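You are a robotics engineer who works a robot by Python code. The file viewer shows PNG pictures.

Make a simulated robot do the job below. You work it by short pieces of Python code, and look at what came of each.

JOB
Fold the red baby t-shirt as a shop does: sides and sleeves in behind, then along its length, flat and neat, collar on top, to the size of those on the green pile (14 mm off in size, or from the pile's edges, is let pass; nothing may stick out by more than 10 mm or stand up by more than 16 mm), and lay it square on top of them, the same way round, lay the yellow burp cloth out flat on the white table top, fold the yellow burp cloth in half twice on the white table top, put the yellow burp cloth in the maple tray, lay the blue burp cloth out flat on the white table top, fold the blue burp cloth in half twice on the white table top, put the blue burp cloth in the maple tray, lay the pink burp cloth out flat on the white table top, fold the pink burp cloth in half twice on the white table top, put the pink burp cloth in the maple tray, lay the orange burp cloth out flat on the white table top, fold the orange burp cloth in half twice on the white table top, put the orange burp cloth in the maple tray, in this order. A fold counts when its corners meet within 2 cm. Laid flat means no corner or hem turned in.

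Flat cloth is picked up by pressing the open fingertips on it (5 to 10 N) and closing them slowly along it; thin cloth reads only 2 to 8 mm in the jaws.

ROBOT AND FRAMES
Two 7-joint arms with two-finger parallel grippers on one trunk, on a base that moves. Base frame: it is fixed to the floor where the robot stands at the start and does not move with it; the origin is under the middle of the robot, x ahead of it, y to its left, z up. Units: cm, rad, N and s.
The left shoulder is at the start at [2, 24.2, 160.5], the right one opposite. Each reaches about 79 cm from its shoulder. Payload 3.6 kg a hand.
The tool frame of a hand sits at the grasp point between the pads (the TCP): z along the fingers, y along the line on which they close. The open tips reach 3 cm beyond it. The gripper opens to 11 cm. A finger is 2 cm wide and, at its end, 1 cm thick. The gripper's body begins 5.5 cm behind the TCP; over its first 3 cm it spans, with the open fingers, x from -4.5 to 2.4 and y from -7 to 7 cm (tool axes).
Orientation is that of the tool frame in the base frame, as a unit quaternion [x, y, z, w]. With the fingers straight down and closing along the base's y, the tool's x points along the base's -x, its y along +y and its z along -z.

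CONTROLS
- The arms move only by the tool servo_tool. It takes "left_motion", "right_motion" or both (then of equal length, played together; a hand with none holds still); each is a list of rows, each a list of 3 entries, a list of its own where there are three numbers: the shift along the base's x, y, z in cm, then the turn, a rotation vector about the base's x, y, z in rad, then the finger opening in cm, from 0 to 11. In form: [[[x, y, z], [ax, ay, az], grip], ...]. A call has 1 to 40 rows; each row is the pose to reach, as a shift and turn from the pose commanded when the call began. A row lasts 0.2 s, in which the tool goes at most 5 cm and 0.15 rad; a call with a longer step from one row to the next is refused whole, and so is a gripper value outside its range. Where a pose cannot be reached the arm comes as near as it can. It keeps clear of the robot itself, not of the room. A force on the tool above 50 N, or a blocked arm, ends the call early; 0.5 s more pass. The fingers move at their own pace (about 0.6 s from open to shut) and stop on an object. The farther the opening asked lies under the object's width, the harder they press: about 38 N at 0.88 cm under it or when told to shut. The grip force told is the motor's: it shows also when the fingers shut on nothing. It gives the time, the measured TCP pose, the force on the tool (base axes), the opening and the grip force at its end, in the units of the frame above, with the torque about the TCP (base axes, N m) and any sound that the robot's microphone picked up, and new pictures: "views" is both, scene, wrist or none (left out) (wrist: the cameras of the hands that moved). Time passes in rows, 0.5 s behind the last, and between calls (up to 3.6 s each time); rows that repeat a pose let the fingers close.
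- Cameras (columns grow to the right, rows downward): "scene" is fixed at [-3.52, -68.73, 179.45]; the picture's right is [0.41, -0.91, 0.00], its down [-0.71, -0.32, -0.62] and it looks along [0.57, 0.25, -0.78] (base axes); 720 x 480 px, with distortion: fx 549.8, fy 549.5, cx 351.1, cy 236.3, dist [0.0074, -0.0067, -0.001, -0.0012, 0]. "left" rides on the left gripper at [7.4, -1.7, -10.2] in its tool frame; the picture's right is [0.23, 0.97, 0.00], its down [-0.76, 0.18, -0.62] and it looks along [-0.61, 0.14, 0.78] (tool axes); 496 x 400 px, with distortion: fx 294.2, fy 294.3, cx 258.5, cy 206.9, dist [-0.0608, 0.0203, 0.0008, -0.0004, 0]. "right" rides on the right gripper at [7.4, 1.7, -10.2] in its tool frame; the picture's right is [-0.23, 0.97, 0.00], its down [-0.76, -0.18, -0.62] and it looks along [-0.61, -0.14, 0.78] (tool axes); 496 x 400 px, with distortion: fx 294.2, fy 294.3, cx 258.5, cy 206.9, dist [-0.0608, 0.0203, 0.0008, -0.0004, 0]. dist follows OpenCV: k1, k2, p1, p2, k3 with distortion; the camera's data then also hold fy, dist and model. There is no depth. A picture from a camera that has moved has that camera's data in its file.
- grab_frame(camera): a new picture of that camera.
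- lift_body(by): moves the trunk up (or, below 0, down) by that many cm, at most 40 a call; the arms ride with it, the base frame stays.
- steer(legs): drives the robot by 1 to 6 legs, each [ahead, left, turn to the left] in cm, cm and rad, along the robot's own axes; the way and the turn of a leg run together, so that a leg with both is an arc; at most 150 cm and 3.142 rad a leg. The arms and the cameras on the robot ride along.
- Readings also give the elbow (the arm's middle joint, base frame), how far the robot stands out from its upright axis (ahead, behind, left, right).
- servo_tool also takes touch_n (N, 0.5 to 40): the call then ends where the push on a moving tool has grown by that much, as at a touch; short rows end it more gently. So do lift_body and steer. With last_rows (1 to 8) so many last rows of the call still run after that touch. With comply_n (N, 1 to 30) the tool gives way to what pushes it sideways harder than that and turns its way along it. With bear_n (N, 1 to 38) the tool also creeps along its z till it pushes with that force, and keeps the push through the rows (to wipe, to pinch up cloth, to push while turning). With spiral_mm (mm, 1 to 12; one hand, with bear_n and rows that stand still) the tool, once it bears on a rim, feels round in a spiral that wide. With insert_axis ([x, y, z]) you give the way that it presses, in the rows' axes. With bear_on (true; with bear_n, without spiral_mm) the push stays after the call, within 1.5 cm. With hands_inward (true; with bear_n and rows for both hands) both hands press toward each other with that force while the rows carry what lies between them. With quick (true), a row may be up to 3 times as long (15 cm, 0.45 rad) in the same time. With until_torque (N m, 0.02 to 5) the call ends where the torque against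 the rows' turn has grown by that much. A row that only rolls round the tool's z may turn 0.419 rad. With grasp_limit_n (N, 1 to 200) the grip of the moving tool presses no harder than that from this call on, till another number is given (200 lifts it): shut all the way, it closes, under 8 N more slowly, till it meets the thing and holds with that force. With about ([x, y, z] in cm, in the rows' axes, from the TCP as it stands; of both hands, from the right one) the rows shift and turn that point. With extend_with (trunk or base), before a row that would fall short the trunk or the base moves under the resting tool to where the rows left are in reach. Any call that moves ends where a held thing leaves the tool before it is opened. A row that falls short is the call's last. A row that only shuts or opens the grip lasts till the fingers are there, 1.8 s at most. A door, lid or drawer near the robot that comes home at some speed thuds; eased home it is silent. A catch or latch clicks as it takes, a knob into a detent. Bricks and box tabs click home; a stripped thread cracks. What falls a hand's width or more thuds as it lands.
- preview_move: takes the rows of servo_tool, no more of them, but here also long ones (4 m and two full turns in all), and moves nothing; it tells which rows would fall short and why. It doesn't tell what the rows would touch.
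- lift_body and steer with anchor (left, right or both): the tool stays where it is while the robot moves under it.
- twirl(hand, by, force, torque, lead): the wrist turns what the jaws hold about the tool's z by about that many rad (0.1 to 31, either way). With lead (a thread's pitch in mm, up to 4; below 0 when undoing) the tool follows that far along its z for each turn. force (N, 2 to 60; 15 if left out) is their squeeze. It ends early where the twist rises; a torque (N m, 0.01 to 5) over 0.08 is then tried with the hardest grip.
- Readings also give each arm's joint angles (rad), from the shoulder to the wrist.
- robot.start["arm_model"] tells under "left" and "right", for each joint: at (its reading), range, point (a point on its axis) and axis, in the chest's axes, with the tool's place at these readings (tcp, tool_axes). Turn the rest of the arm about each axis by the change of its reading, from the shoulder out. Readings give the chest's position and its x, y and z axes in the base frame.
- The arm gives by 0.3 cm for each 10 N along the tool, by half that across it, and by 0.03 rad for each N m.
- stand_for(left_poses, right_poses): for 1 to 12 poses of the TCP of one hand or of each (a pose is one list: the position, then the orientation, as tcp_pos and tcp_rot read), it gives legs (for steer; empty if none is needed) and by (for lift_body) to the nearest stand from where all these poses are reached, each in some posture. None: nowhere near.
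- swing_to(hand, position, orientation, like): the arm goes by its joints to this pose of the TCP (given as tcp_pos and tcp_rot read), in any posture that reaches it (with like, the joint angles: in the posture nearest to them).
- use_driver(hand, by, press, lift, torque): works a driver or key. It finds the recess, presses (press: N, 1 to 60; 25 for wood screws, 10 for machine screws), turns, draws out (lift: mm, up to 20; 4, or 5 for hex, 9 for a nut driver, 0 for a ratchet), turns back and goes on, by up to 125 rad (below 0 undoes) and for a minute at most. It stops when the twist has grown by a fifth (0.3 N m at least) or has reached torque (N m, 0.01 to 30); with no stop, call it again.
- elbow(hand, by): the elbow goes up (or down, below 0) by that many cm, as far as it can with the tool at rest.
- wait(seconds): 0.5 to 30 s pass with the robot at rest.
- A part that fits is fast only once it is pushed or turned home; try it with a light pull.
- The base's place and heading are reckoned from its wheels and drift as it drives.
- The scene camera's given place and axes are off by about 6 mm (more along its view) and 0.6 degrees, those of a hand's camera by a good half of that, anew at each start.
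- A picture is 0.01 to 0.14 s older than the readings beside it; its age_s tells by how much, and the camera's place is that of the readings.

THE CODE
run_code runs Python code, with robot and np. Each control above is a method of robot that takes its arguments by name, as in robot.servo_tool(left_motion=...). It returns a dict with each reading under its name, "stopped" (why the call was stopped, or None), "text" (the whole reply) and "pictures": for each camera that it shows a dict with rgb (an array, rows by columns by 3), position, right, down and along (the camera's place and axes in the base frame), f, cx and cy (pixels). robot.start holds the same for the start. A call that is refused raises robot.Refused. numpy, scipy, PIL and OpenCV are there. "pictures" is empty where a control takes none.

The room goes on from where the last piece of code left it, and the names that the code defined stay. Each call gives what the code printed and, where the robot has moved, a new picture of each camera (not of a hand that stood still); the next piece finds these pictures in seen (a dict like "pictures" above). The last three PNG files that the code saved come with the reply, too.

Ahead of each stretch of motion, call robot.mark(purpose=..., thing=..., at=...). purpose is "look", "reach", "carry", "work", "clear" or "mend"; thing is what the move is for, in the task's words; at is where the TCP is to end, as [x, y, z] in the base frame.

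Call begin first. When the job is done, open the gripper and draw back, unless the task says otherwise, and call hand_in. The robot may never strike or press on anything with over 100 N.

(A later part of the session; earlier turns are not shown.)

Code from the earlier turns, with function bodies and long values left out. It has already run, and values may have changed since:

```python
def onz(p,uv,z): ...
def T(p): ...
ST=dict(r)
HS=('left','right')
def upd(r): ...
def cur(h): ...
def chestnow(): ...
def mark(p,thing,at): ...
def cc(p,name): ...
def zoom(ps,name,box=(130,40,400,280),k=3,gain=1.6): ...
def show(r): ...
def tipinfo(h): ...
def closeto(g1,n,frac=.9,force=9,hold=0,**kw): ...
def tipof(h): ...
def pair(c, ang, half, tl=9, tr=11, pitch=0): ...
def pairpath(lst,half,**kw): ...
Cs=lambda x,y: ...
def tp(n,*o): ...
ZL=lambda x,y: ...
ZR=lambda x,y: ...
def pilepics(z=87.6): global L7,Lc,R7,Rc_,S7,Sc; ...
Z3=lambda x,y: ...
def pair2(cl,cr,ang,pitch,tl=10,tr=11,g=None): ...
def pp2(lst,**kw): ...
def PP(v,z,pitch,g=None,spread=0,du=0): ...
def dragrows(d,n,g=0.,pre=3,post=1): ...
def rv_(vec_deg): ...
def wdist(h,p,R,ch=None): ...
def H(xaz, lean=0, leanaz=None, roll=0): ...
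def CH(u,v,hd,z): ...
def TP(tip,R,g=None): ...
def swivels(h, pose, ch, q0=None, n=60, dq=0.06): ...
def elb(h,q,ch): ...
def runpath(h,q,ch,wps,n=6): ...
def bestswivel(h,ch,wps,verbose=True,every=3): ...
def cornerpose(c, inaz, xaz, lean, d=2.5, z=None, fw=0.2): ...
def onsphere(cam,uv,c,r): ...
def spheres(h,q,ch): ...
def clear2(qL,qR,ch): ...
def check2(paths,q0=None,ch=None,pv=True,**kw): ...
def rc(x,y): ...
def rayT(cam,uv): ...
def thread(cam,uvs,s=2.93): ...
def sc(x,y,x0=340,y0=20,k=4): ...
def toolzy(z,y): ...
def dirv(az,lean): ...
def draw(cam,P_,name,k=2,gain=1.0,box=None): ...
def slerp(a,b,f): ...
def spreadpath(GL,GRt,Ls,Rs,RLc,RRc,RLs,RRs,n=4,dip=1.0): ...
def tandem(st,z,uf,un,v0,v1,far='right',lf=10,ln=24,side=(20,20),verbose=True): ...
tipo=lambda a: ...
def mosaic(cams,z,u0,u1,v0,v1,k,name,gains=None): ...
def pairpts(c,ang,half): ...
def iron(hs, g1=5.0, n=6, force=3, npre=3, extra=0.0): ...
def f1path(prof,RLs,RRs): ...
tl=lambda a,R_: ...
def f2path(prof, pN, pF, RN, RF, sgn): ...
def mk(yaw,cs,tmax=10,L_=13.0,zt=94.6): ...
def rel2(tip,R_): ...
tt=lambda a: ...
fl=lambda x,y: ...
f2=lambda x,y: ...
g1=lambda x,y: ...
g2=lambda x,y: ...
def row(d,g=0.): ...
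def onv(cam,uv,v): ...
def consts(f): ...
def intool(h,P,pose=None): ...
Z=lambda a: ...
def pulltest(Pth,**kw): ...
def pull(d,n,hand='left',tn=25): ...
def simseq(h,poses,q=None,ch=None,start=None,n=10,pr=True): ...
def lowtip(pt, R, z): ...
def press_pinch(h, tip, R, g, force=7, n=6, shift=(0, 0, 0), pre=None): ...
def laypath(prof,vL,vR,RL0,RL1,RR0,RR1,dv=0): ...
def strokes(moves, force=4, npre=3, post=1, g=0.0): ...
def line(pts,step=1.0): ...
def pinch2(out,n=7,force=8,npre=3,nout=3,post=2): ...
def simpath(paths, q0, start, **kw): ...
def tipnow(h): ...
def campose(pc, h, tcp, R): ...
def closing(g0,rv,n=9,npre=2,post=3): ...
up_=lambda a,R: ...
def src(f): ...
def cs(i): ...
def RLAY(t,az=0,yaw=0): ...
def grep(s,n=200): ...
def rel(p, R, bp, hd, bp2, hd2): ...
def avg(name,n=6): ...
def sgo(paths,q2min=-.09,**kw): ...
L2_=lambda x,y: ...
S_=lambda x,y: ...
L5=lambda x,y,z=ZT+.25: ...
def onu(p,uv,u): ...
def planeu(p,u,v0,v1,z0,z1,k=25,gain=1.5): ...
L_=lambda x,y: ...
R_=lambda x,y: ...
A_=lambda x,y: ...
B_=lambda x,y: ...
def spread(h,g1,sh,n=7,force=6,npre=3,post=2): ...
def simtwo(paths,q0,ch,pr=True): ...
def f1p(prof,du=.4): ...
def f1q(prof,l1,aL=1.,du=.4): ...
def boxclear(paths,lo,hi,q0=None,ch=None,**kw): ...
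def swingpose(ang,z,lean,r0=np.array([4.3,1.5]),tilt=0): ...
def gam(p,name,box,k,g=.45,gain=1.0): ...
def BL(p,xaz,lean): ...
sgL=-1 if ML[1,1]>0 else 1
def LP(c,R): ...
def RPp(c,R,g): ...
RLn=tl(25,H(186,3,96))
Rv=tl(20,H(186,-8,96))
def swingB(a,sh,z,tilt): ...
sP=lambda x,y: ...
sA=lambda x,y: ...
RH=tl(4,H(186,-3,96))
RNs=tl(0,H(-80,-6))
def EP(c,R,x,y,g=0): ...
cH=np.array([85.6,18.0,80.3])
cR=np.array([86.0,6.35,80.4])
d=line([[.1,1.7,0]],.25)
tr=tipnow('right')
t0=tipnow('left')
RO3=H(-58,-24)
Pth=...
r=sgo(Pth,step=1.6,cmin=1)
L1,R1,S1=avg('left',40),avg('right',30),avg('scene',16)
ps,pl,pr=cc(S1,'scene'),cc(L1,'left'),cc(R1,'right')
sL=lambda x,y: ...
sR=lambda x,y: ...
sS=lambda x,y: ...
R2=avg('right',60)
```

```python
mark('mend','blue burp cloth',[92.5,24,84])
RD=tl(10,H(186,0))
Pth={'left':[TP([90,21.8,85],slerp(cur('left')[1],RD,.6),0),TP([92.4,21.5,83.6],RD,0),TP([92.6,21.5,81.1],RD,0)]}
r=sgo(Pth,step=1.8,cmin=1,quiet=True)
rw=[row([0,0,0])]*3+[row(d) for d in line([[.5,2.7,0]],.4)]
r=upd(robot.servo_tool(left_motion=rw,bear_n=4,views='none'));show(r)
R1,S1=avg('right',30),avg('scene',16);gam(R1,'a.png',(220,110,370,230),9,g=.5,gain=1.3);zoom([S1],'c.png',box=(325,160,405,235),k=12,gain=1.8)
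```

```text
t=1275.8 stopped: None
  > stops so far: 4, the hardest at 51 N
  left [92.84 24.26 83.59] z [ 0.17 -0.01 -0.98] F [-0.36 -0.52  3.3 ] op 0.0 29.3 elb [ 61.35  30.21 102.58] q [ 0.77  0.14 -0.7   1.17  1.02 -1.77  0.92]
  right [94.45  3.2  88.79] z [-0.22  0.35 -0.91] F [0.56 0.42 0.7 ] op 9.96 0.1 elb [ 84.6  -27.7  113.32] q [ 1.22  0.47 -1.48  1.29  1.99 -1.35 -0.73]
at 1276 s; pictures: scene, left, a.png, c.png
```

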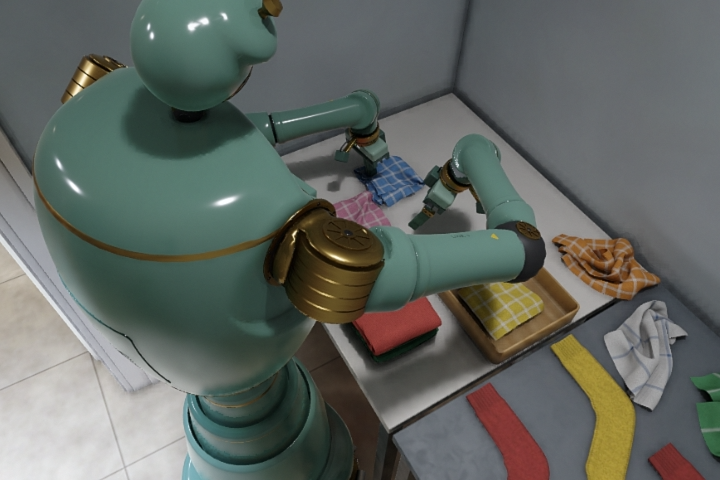

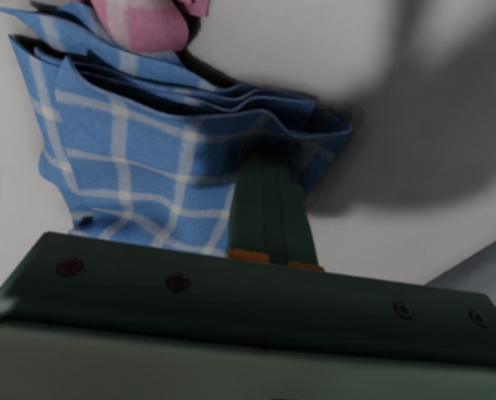

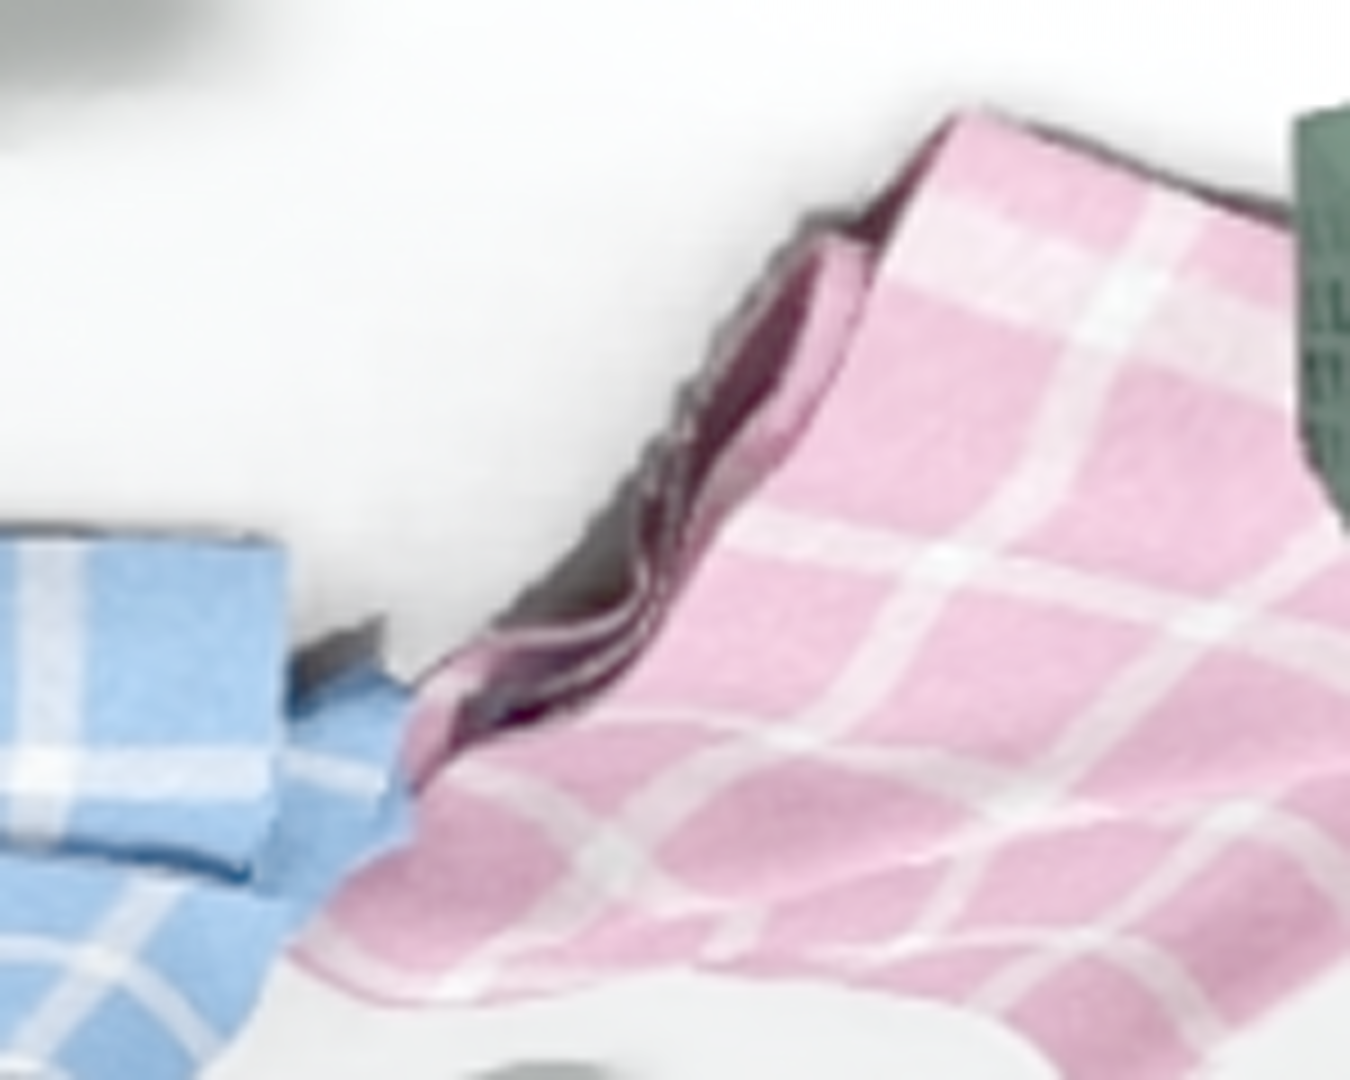

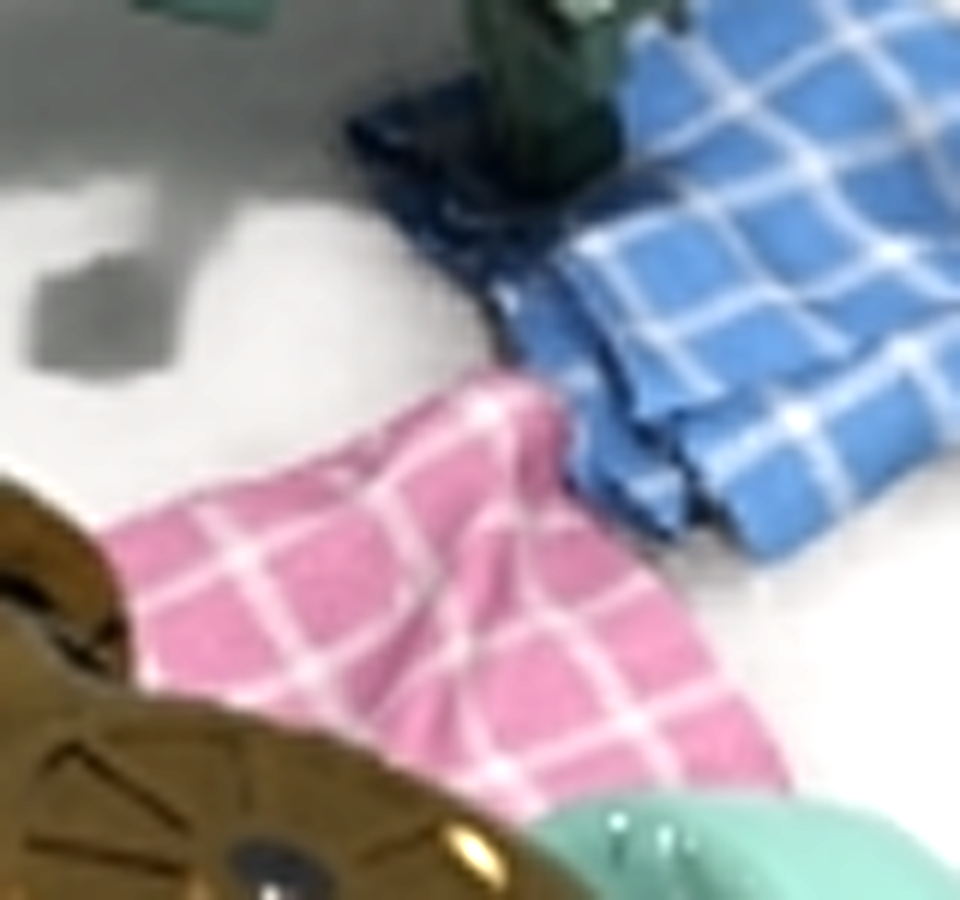

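```python
ps,pr=cc(S1,'scene'),cc(R1,'right');L1=avg('left',30);pl=cc(L1,'left')
sR=lambda x,y:(220+x/9,110+y/9);sS=lambda x,y:(325+x/12,160+y/12)
tp('last X',(ps,sS(485,412)),(pr,sR(450,990)))
tp('blue corner',(ps,sS(668,535)),(pr,sR(378,660)))
tp('blue roll end',(ps,sS(765,560)),(pr,sR(285,545)))
for n,uv,z in[('bottom hem',sR(470,645),80.15),('bottom stripe',sR(435,680),80.15),('bottom hem',sR(402,745),80.15),('R hem',sR(450,735),80.5),('R hem',sR(520,705),80.8),('hem',sR(650,450),80.15),('nose',sR(965,110),80.15)]: print(n,T(onz(pr,uv,z)).round(2))
gam(L1,'b.png',(60,0,260,90),7,g=.45,gain=1.7)
for n,uv,z in[('R',(207,16),80.2),('top',(186,48),81),('top',(186,48),81.5)]: print(n,T(onz(pl,uv,z)).round(2))
```

```text
last X [87.2  17.81 82.12] [0.25, 0.25]
blue corner [89.33 14.24 80.43] [0.06, 0.06]
blue roll end [90.78 12.87 80.18] [0.05, 0.05]
bottom hem [88.3  14.29 80.15]
bottom stripe [88.41 15.   80.15]
bottom hem [88.28 16.33 80.15]
R hem [88.09 15.49 80.5 ]
R hem [87.81 14.33 80.8 ]
hem [87.88 10.82 80.15]
nose [87.31  6.1  80.15]
R [87.69 19.98 80.2 ]
top [88.74 19.55 81.  ]
top [88.53 19.63 81.5 ]
at 1276 s; pictures: b.png
```

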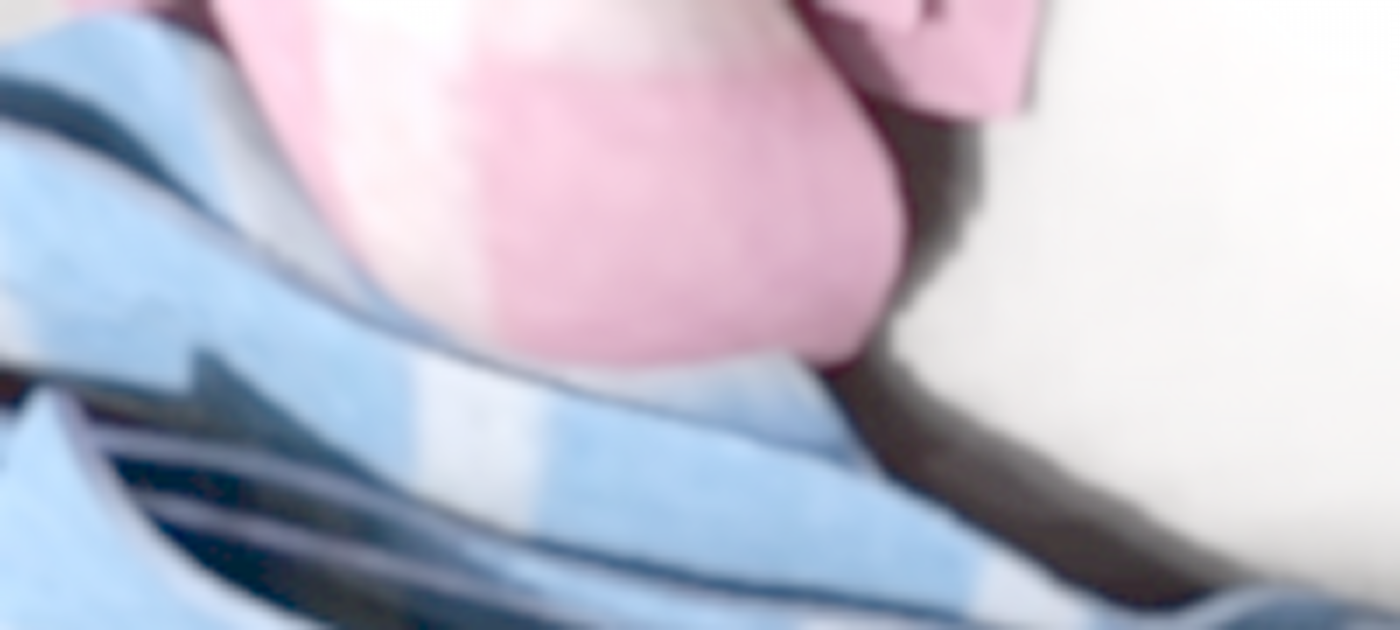

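```python
mark('mend','pink burp cloth',[85.3,19.9,83.3])
RPN=tl(6.5,H(-90,-50));pin=np.array([87.85,14.6,80.15]);cN=np.array([85.7,19.15,80.25]);t0=tipnow('left')
Pth={'left':[TP(t0+[0,0,2.2],RD,0),TP([89.5,23.3,84.3],slerp(RD,RLn,.5),0),LP(cN+[0,1.6,2.6],RLn),LP(cN+[0,.6,1.0],RLn)],
     'right':[TP([94,6,86],slerp(cur('right')[1],RPN,.3),10),TP([94,9,85],slerp(cur('right')[1],RPN,.7),10),RPp(pin+[.4,-1.6,1.9],RPN,10),RPp(pin+[.15,-.2,.55],RPN,10)]}
q=check2(Pth,pv=False,step=1.8,astep=.1)
o=simtwo({'left':[LP(cN,RLn),LP(cN+[.1,-1.8,0],RLn)],'right':[RPp(pin,RPN,10),RPp(pin+[-.2,.8,0],RPN,10)]},q,chestnow())
r=sgo(Pth,step=1.8,astep=.1,cmin=1)
R1=avg('right',30);gam(R1,'a.png',(320,60,460,170),9,g=.45,gain=1.4);L1=avg('left',20);gam(L1,'b.png',(120,70,340,220),6,g=.5,gain=1.6)
```

```text
left q_end [ 0.46  0.31 -0.78  1.75  0.76 -1.73  1.16] elb [51.8 32.6 97.9] | arm max v 39.3, elbow min z 97.9, q2min 0.15 q4min 1.18 q6 -1.91..-1.73 err 0.0
  right q_end [ 0.92  0.38 -1.34  1.26  1.55 -0.57 -0.61] elb [ 80.  -26.3 105.6] | arm max v 16.3, elbow min z 105.6, q2min 0.38 q4min 1.26 q6 -1.32..-0.57 err 0.0
  clearance 2.9 (13, 19) row 10
   l [85.3 19.9 83.4] q [ 0.46  0.3  -0.8   1.72  0.72 -1.69  1.15] elb [52. 32. 98.] maxv 38.6 marg 0.70 q4min 1.72 err 0.0
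   l [85.4 18.1 83.4] q [ 0.46  0.26 -0.82  1.71  0.7  -1.71  1.18] elb [52. 31. 98.] maxv 38.1 marg 0.66 q4min 1.71 err 0.0
   r [93.5 12.9 83.5] q [ 0.91  0.36 -1.34  1.24  1.55 -0.56 -0.63] elb [ 80. -26. 105.] maxv 16.5 marg 0.76 q4min 1.24 err 0.0
   r [93.3 13.7 83.5] q [ 0.91  0.34 -1.35  1.23  1.54 -0.56 -0.62] elb [ 80. -25. 105.] maxv 17.3 marg 0.74 q4min 1.23 err 0.0
   clear [np.float64(2.0), np.float64(-0.3)]
t=1278.5 stopped: None
  > stops so far: 4, the hardest at 51 N
  left [85.21 20.55 84.25] z [ 0.42  0.06 -0.91] F [ 0.74 -0.33  0.8 ] op 0.0 29.0 elb [51.74 32.25 97.62] q [ 0.46  0.3  -0.78  1.75  0.75 -1.74  1.16]
  right [93.81 12.63 84.04] z [ 0.07  0.77 -0.64] F [ 0.1 -0.3 -0.4] op 9.96 0.0 elb [ 80.   -26.34 105.5 ] q [ 0.92  0.38 -1.35  1.26  1.55 -0.56 -0.62]
at 1279 s; pictures: scene, right, left, a.png, b.png
```

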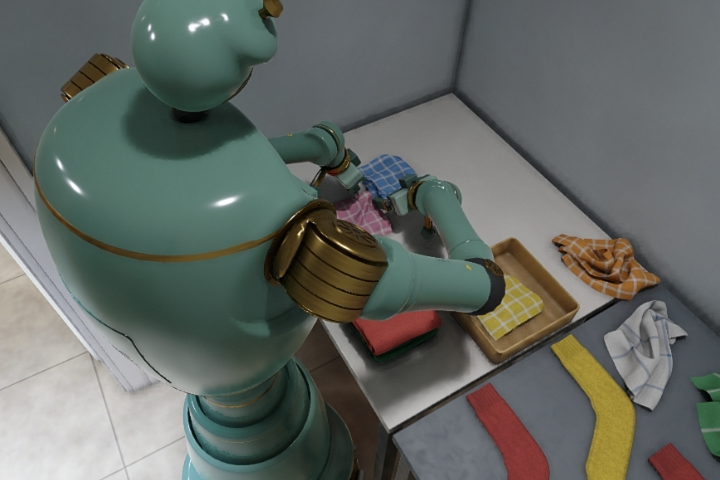

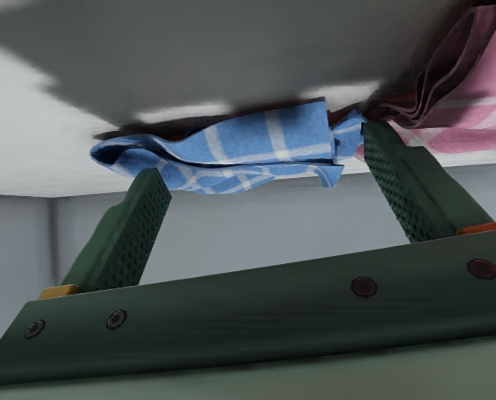

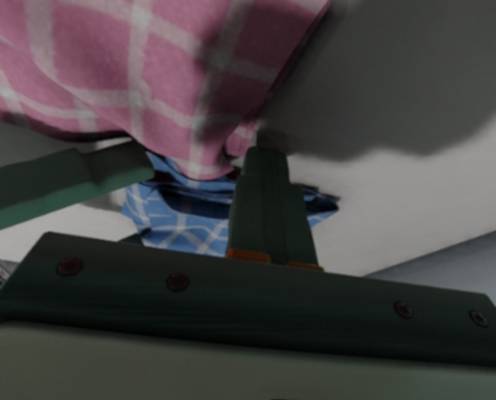

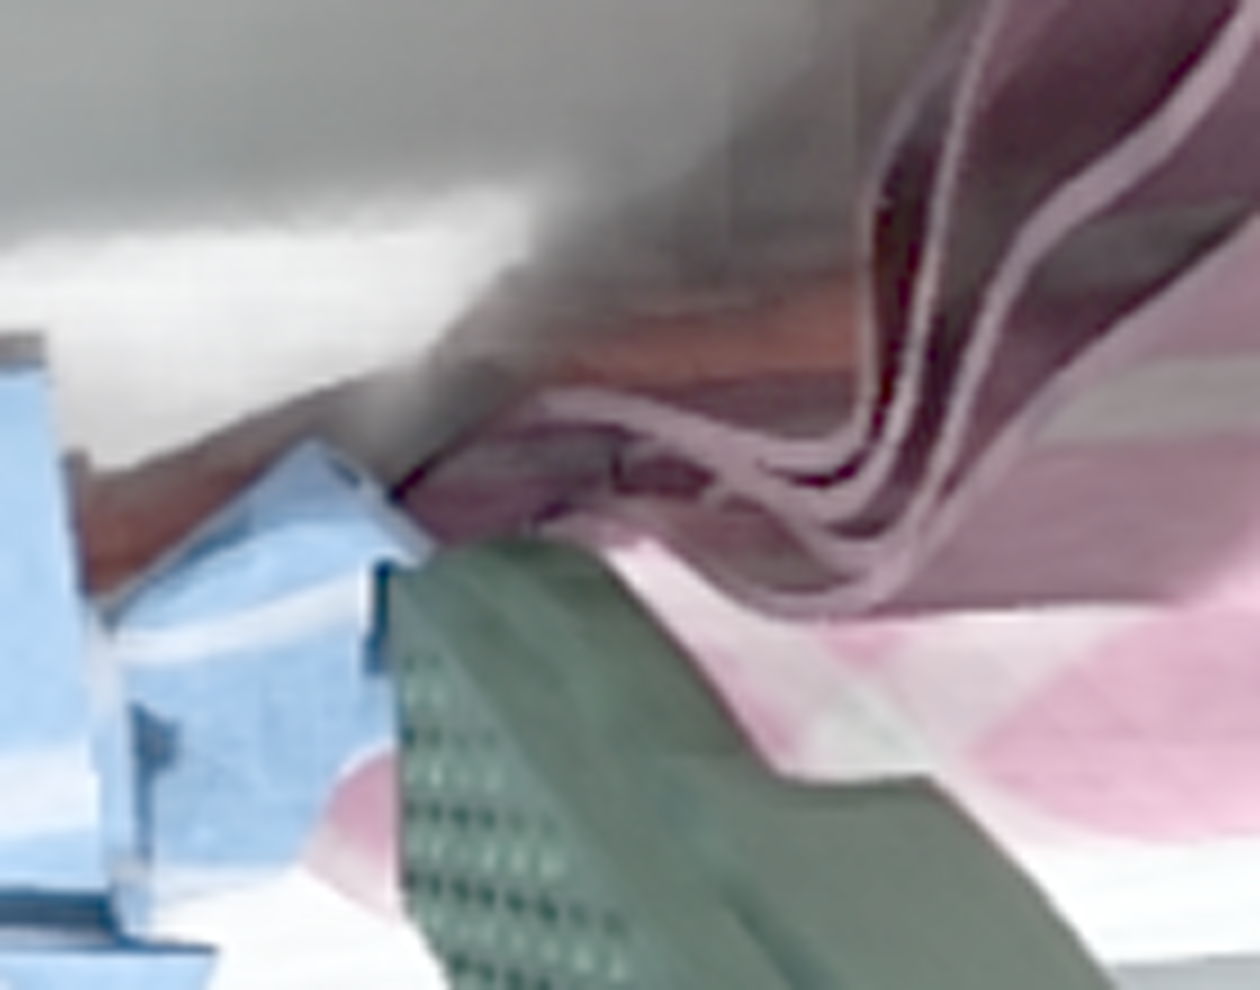

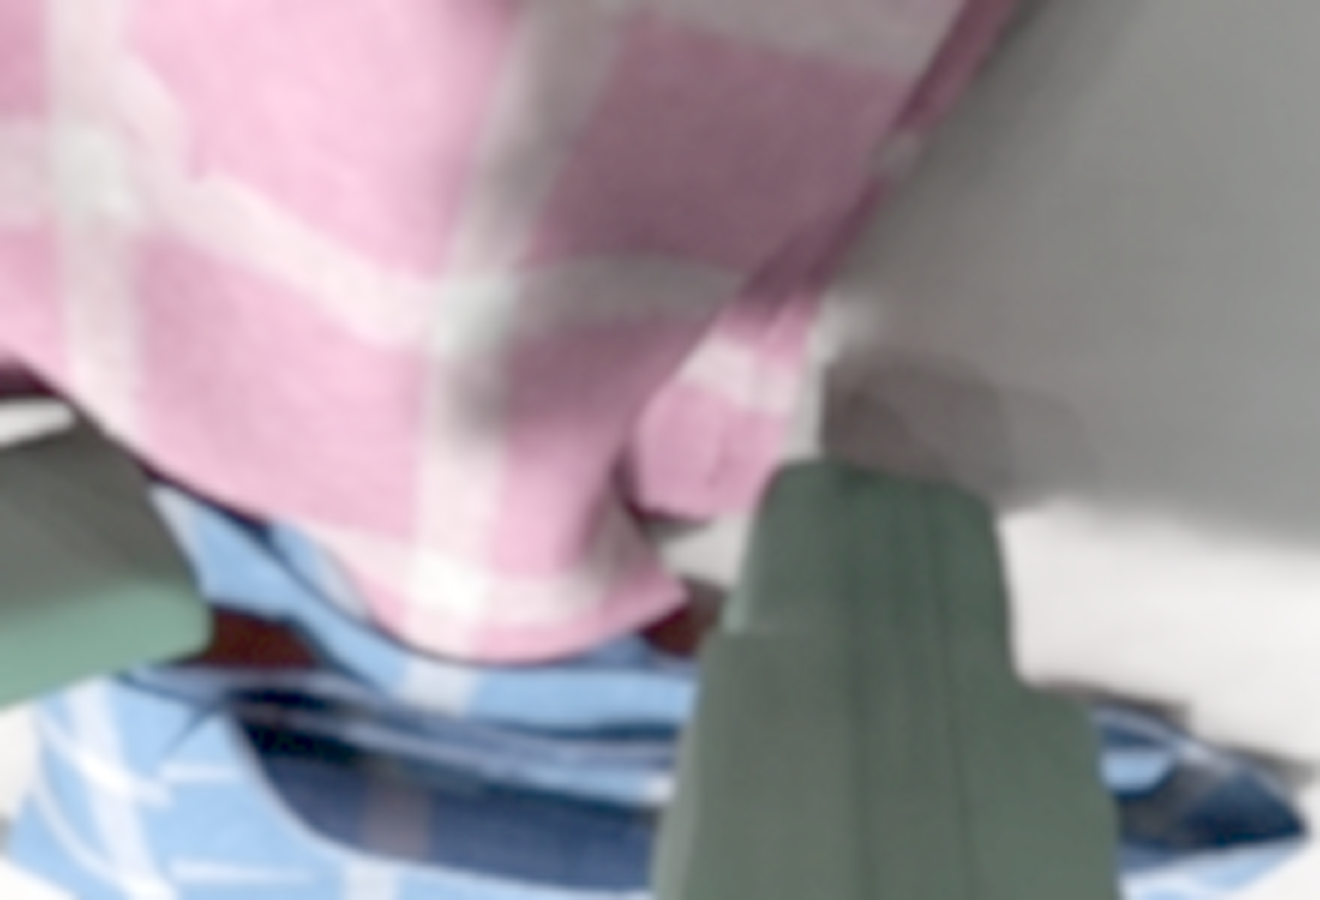

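```python
mark('work','pink burp cloth',[85.2,18.3,83.3])
RLn2=tl(31,H(186,2.5,96));cN=np.array([85.6,19.1,80.25])
Pth={'left':[LP(cN+[0,.2,.5],RLn2),LP(cN+[0,0,.05],RLn2)],'right':[RPp(pin+[.05,0,.2],RPN,10),RPp(pin+[.05,0,-.12],RPN,10)]}
r=sgo(Pth,step=.6,astep=.06,cmin=1,quiet=True);print(T(r['left_force']).round(1),T(r['right_force']).round(1))
qq={h:ST[h+'_joint angles'] for h in HS};simtwo({'left':[LP(cN+[.1,-1.7,0],RLn2)],'right':[RPp(pin+[-.15,.8,0],RPN,10)]},qq,chestnow())
R1=avg('right',30);gam(R1,'a.png',(320,60,460,170),9,g=.45,gain=1.4);L1=avg('left',20);gam(L1,'b.png',(120,70,340,220),6,g=.5,gain=1.6)
```

```text
[0.6 0.3 2.1] [ 0.2 -0.5  5. ]
   l [84.9 18.2 83.3] q [ 0.41  0.3  -0.83  1.77  0.57 -1.58  1.17] elb [50. 32. 97.] maxv 39.0 marg 0.70 q4min 1.77 err 0.0
   r [93.4 13.7 83.5] q [ 0.92  0.35 -1.35  1.23  1.54 -0.55 -0.62] elb [ 80. -25. 105.] maxv 17.3 marg 0.75 q4min 1.23 err 0.0
   clear [np.float64(0.6)]
at 1280 s; pictures: scene, right, left, a.png, b.png
```

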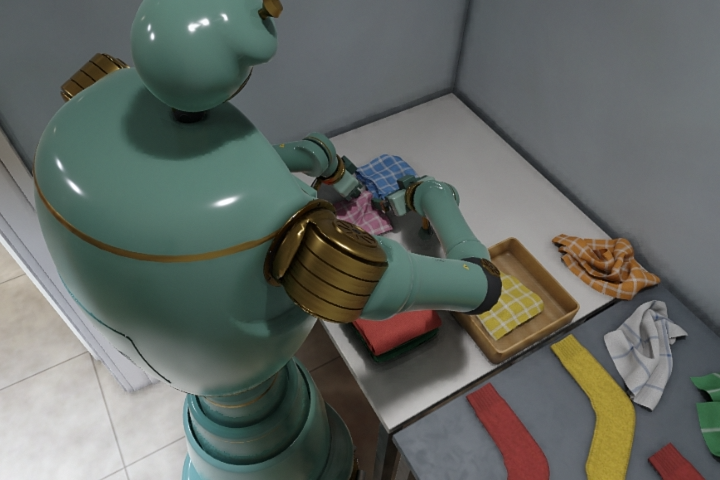

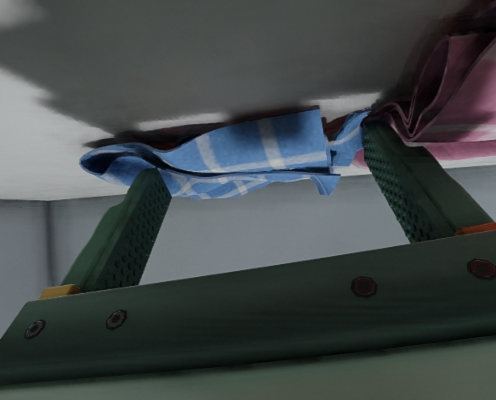

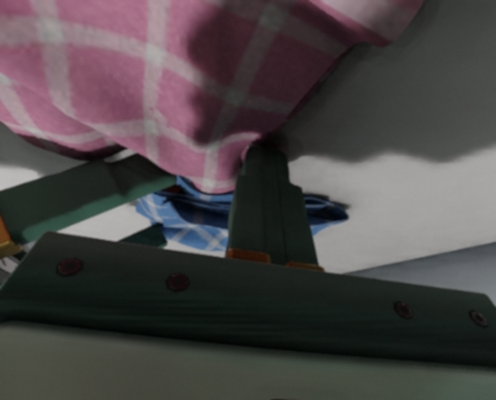

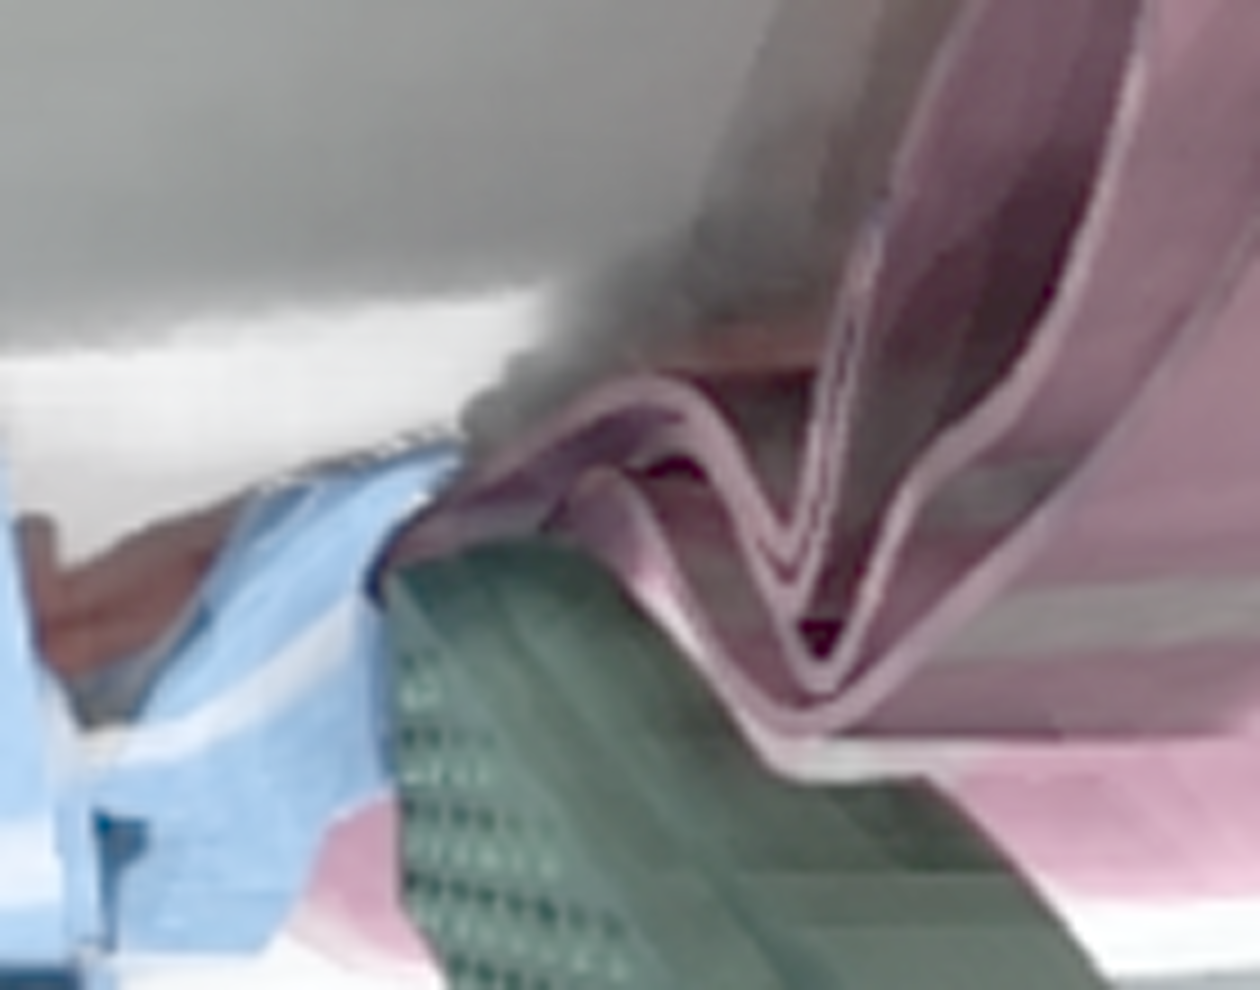

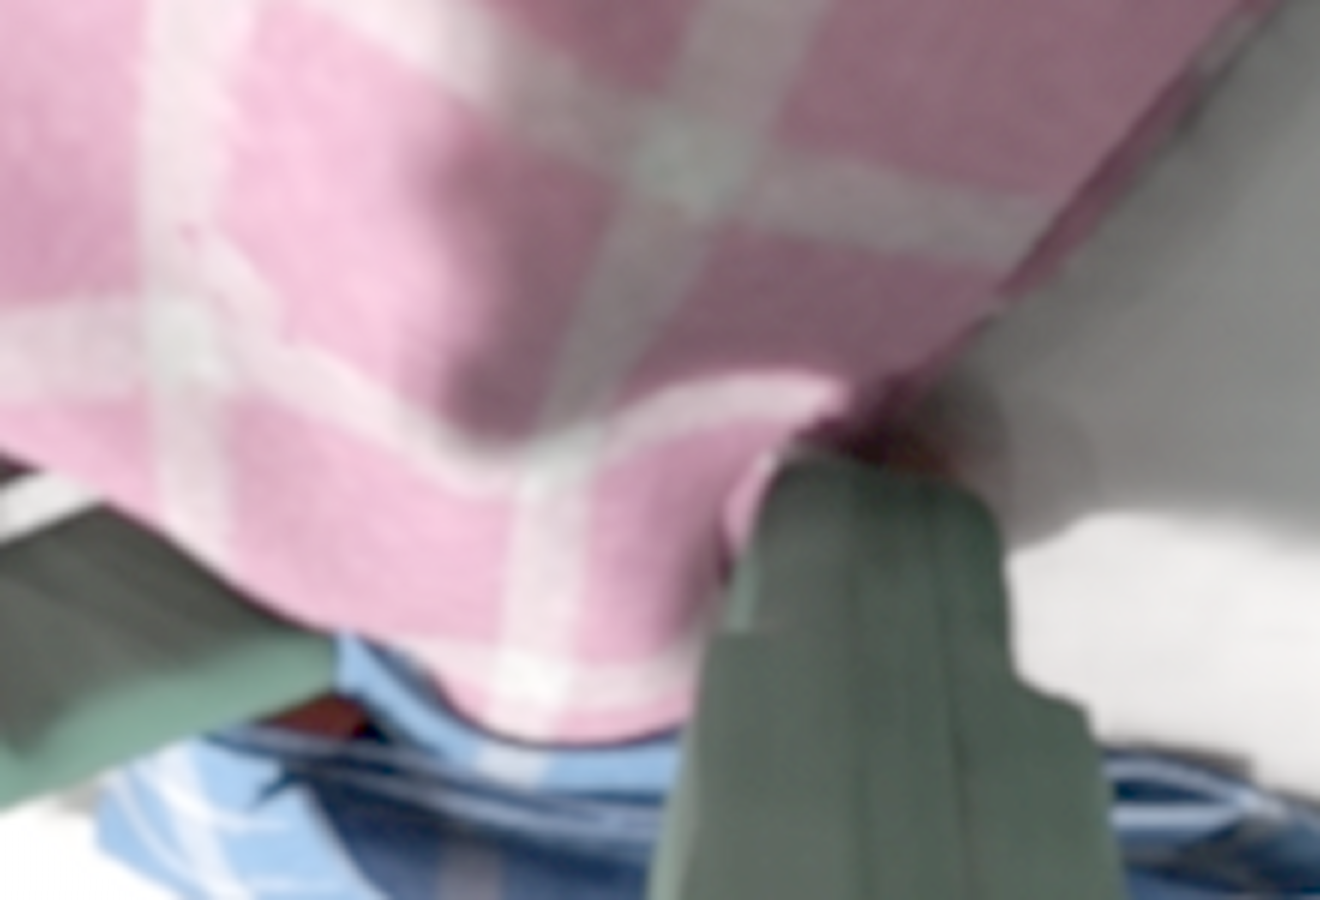

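```python
dl=line([[.1,-1.6,0]],.2);n=len(dl)
lw=[row([0,0,-.08])]*2+[row(np.array(x)+[0,0,-.08]) for x in dl];rw=[row([.08,0,0],10)]*2+[row([.1,.9*(i+1)/n,0],10) for i in range(n)]
r=upd(robot.servo_tool(left_motion=lw,right_motion=rw,views='none'));show(r)
R0_=avg('right',20)
mark('clear','pink burp cloth',[86,21.5,88])
t0=tipnow('left')
Pth={'left':[TP(t0+[-.1,.15,.9],RLn2,0),TP(t0+[0,1.6,3.2],slerp(RLn2,Rv,.5),0),TP(t0+[.6,3.8,4.6],Rv,0)]}
r=sgo(Pth,step=1.5,cmin=.0,quiet=True)
R1=avg('right',20);zoom([R0_,R1],'a.png',box=(330,60,450,170),k=6,gain=2.6);L1=avg('left',30);gam(L1,'b.png',(140,40,300,160),9,g=.5,gain=1.6);S1=avg('scene',10);zoom([S1],'c.png',box=(325,160,405,235),k=12,gain=1.8)
```

```text
t=1282.7 stopped: None
  > stops so far: 4, the hardest at 51 N
  left [84.83 18.02 83.27] z [ 0.51  0.05 -0.86] F [-0.75  1.19  3.1 ] op 0.0 29.8 elb [50.38 31.79 96.93] q [ 0.4   0.29 -0.83  1.77  0.57 -1.58  1.16]
  right [93.74 13.9  83.45] z [ 0.06  0.77 -0.64] F [-0.22 -2.4   5.7 ] op 9.91 0.1 elb [ 79.96 -24.82 105.18] q [ 0.92  0.33 -1.34  1.2   1.58 -0.57 -0.65]
at 1285 s; pictures: scene, right, left, a.png, b.png, c.png
```

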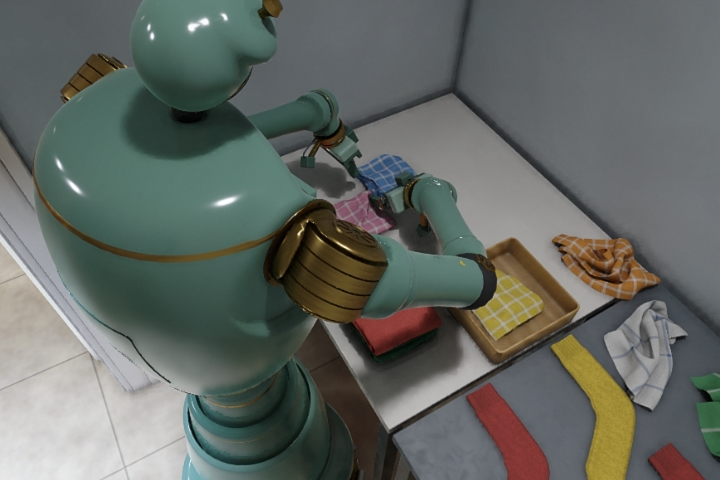

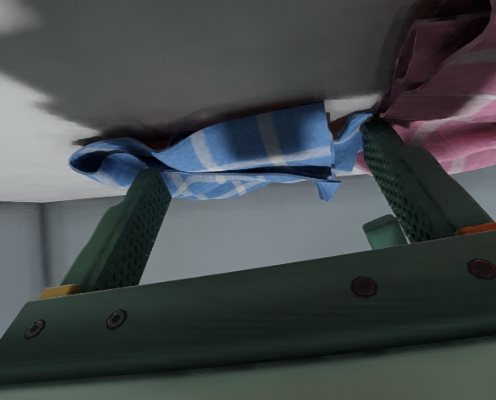

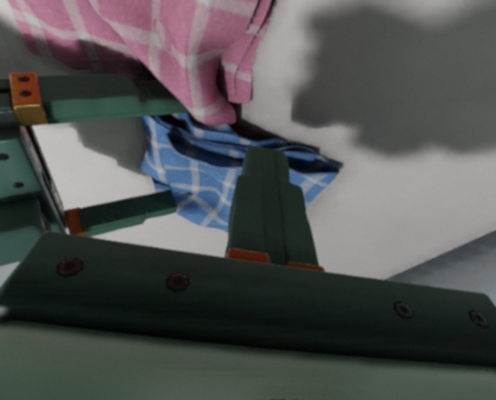

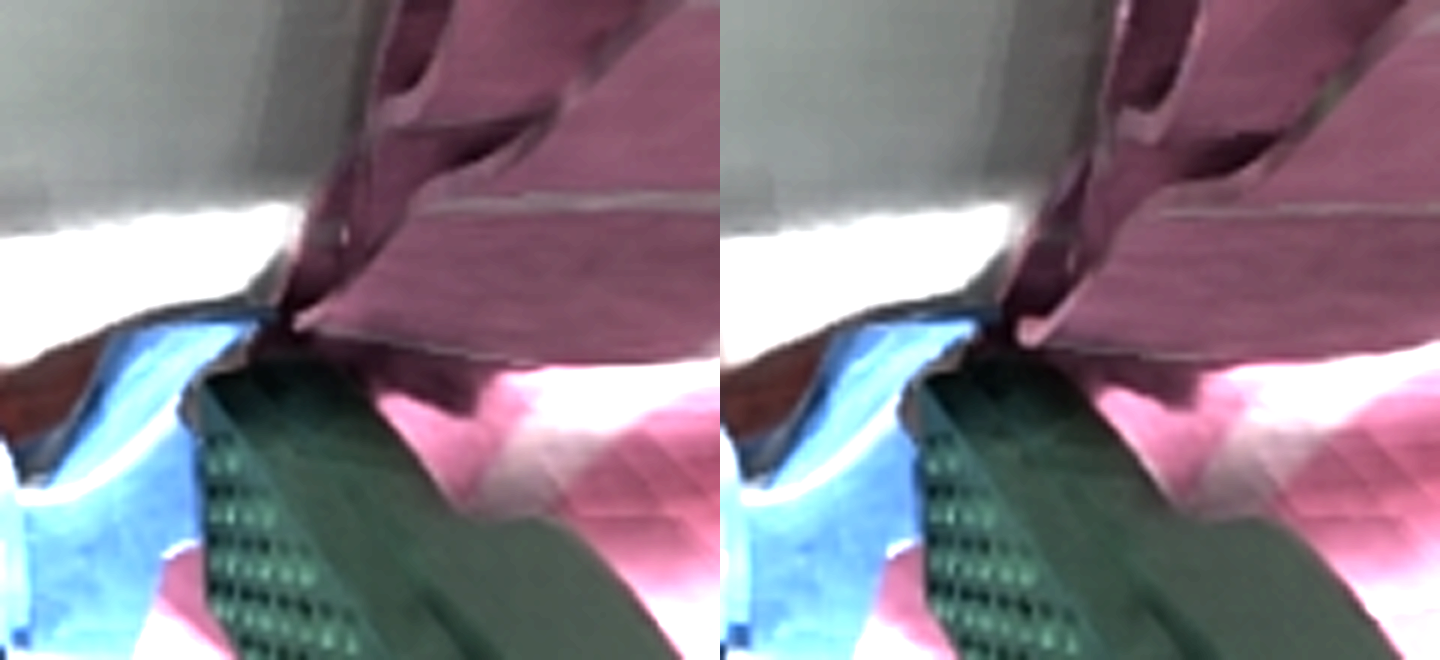

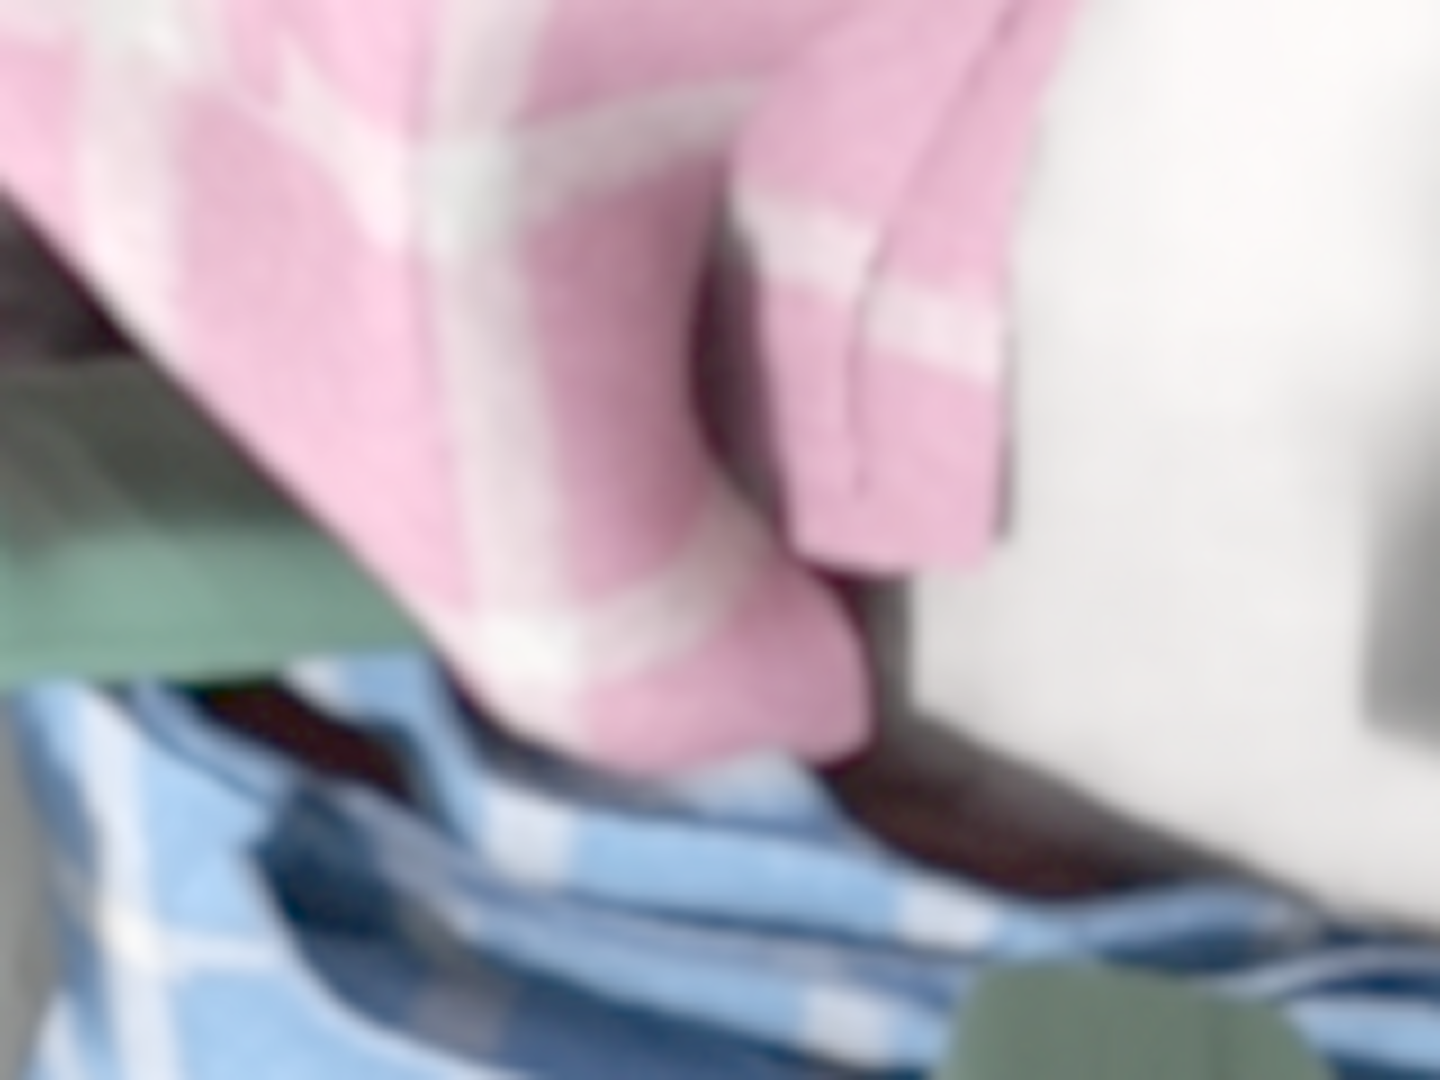

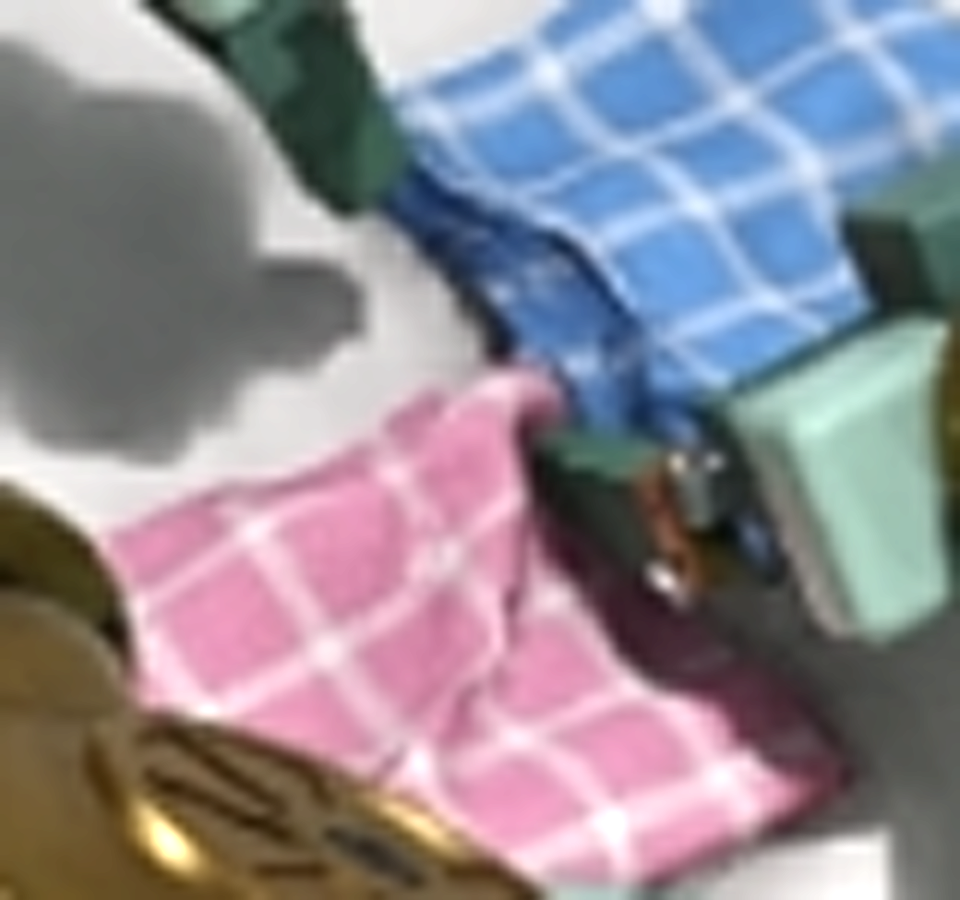

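```python
mark('clear','pink burp cloth',[95,6,87])
t0=tipnow('right');RR_=cur('right')[1];RO2=H(-58,-28)
Pth={'right':[TP(t0+[.6,-.3,1.0],RR_,10),TP(t0+[1.2,-3.5,3],slerp(RR_,RO2,.5),10),TP([93.7,7,85.3],RO2,10)]}
r=sgo(Pth,step=1.5,cmin=.3,quiet=True)
R1=avg('right',40);gam(R1,'a.png',(230,100,380,220),9,g=.5,gain=1.3);L1=avg('left',30);gam(L1,'b.png',(140,40,300,160),9,g=.5,gain=1.6);S1=avg('scene',16);zoom([S1],'c.png',box=(325,160,405,235),k=12,gain=1.8)
```

```text
at 1287 s; pictures: scene, right, a.png, b.png, c.png
```

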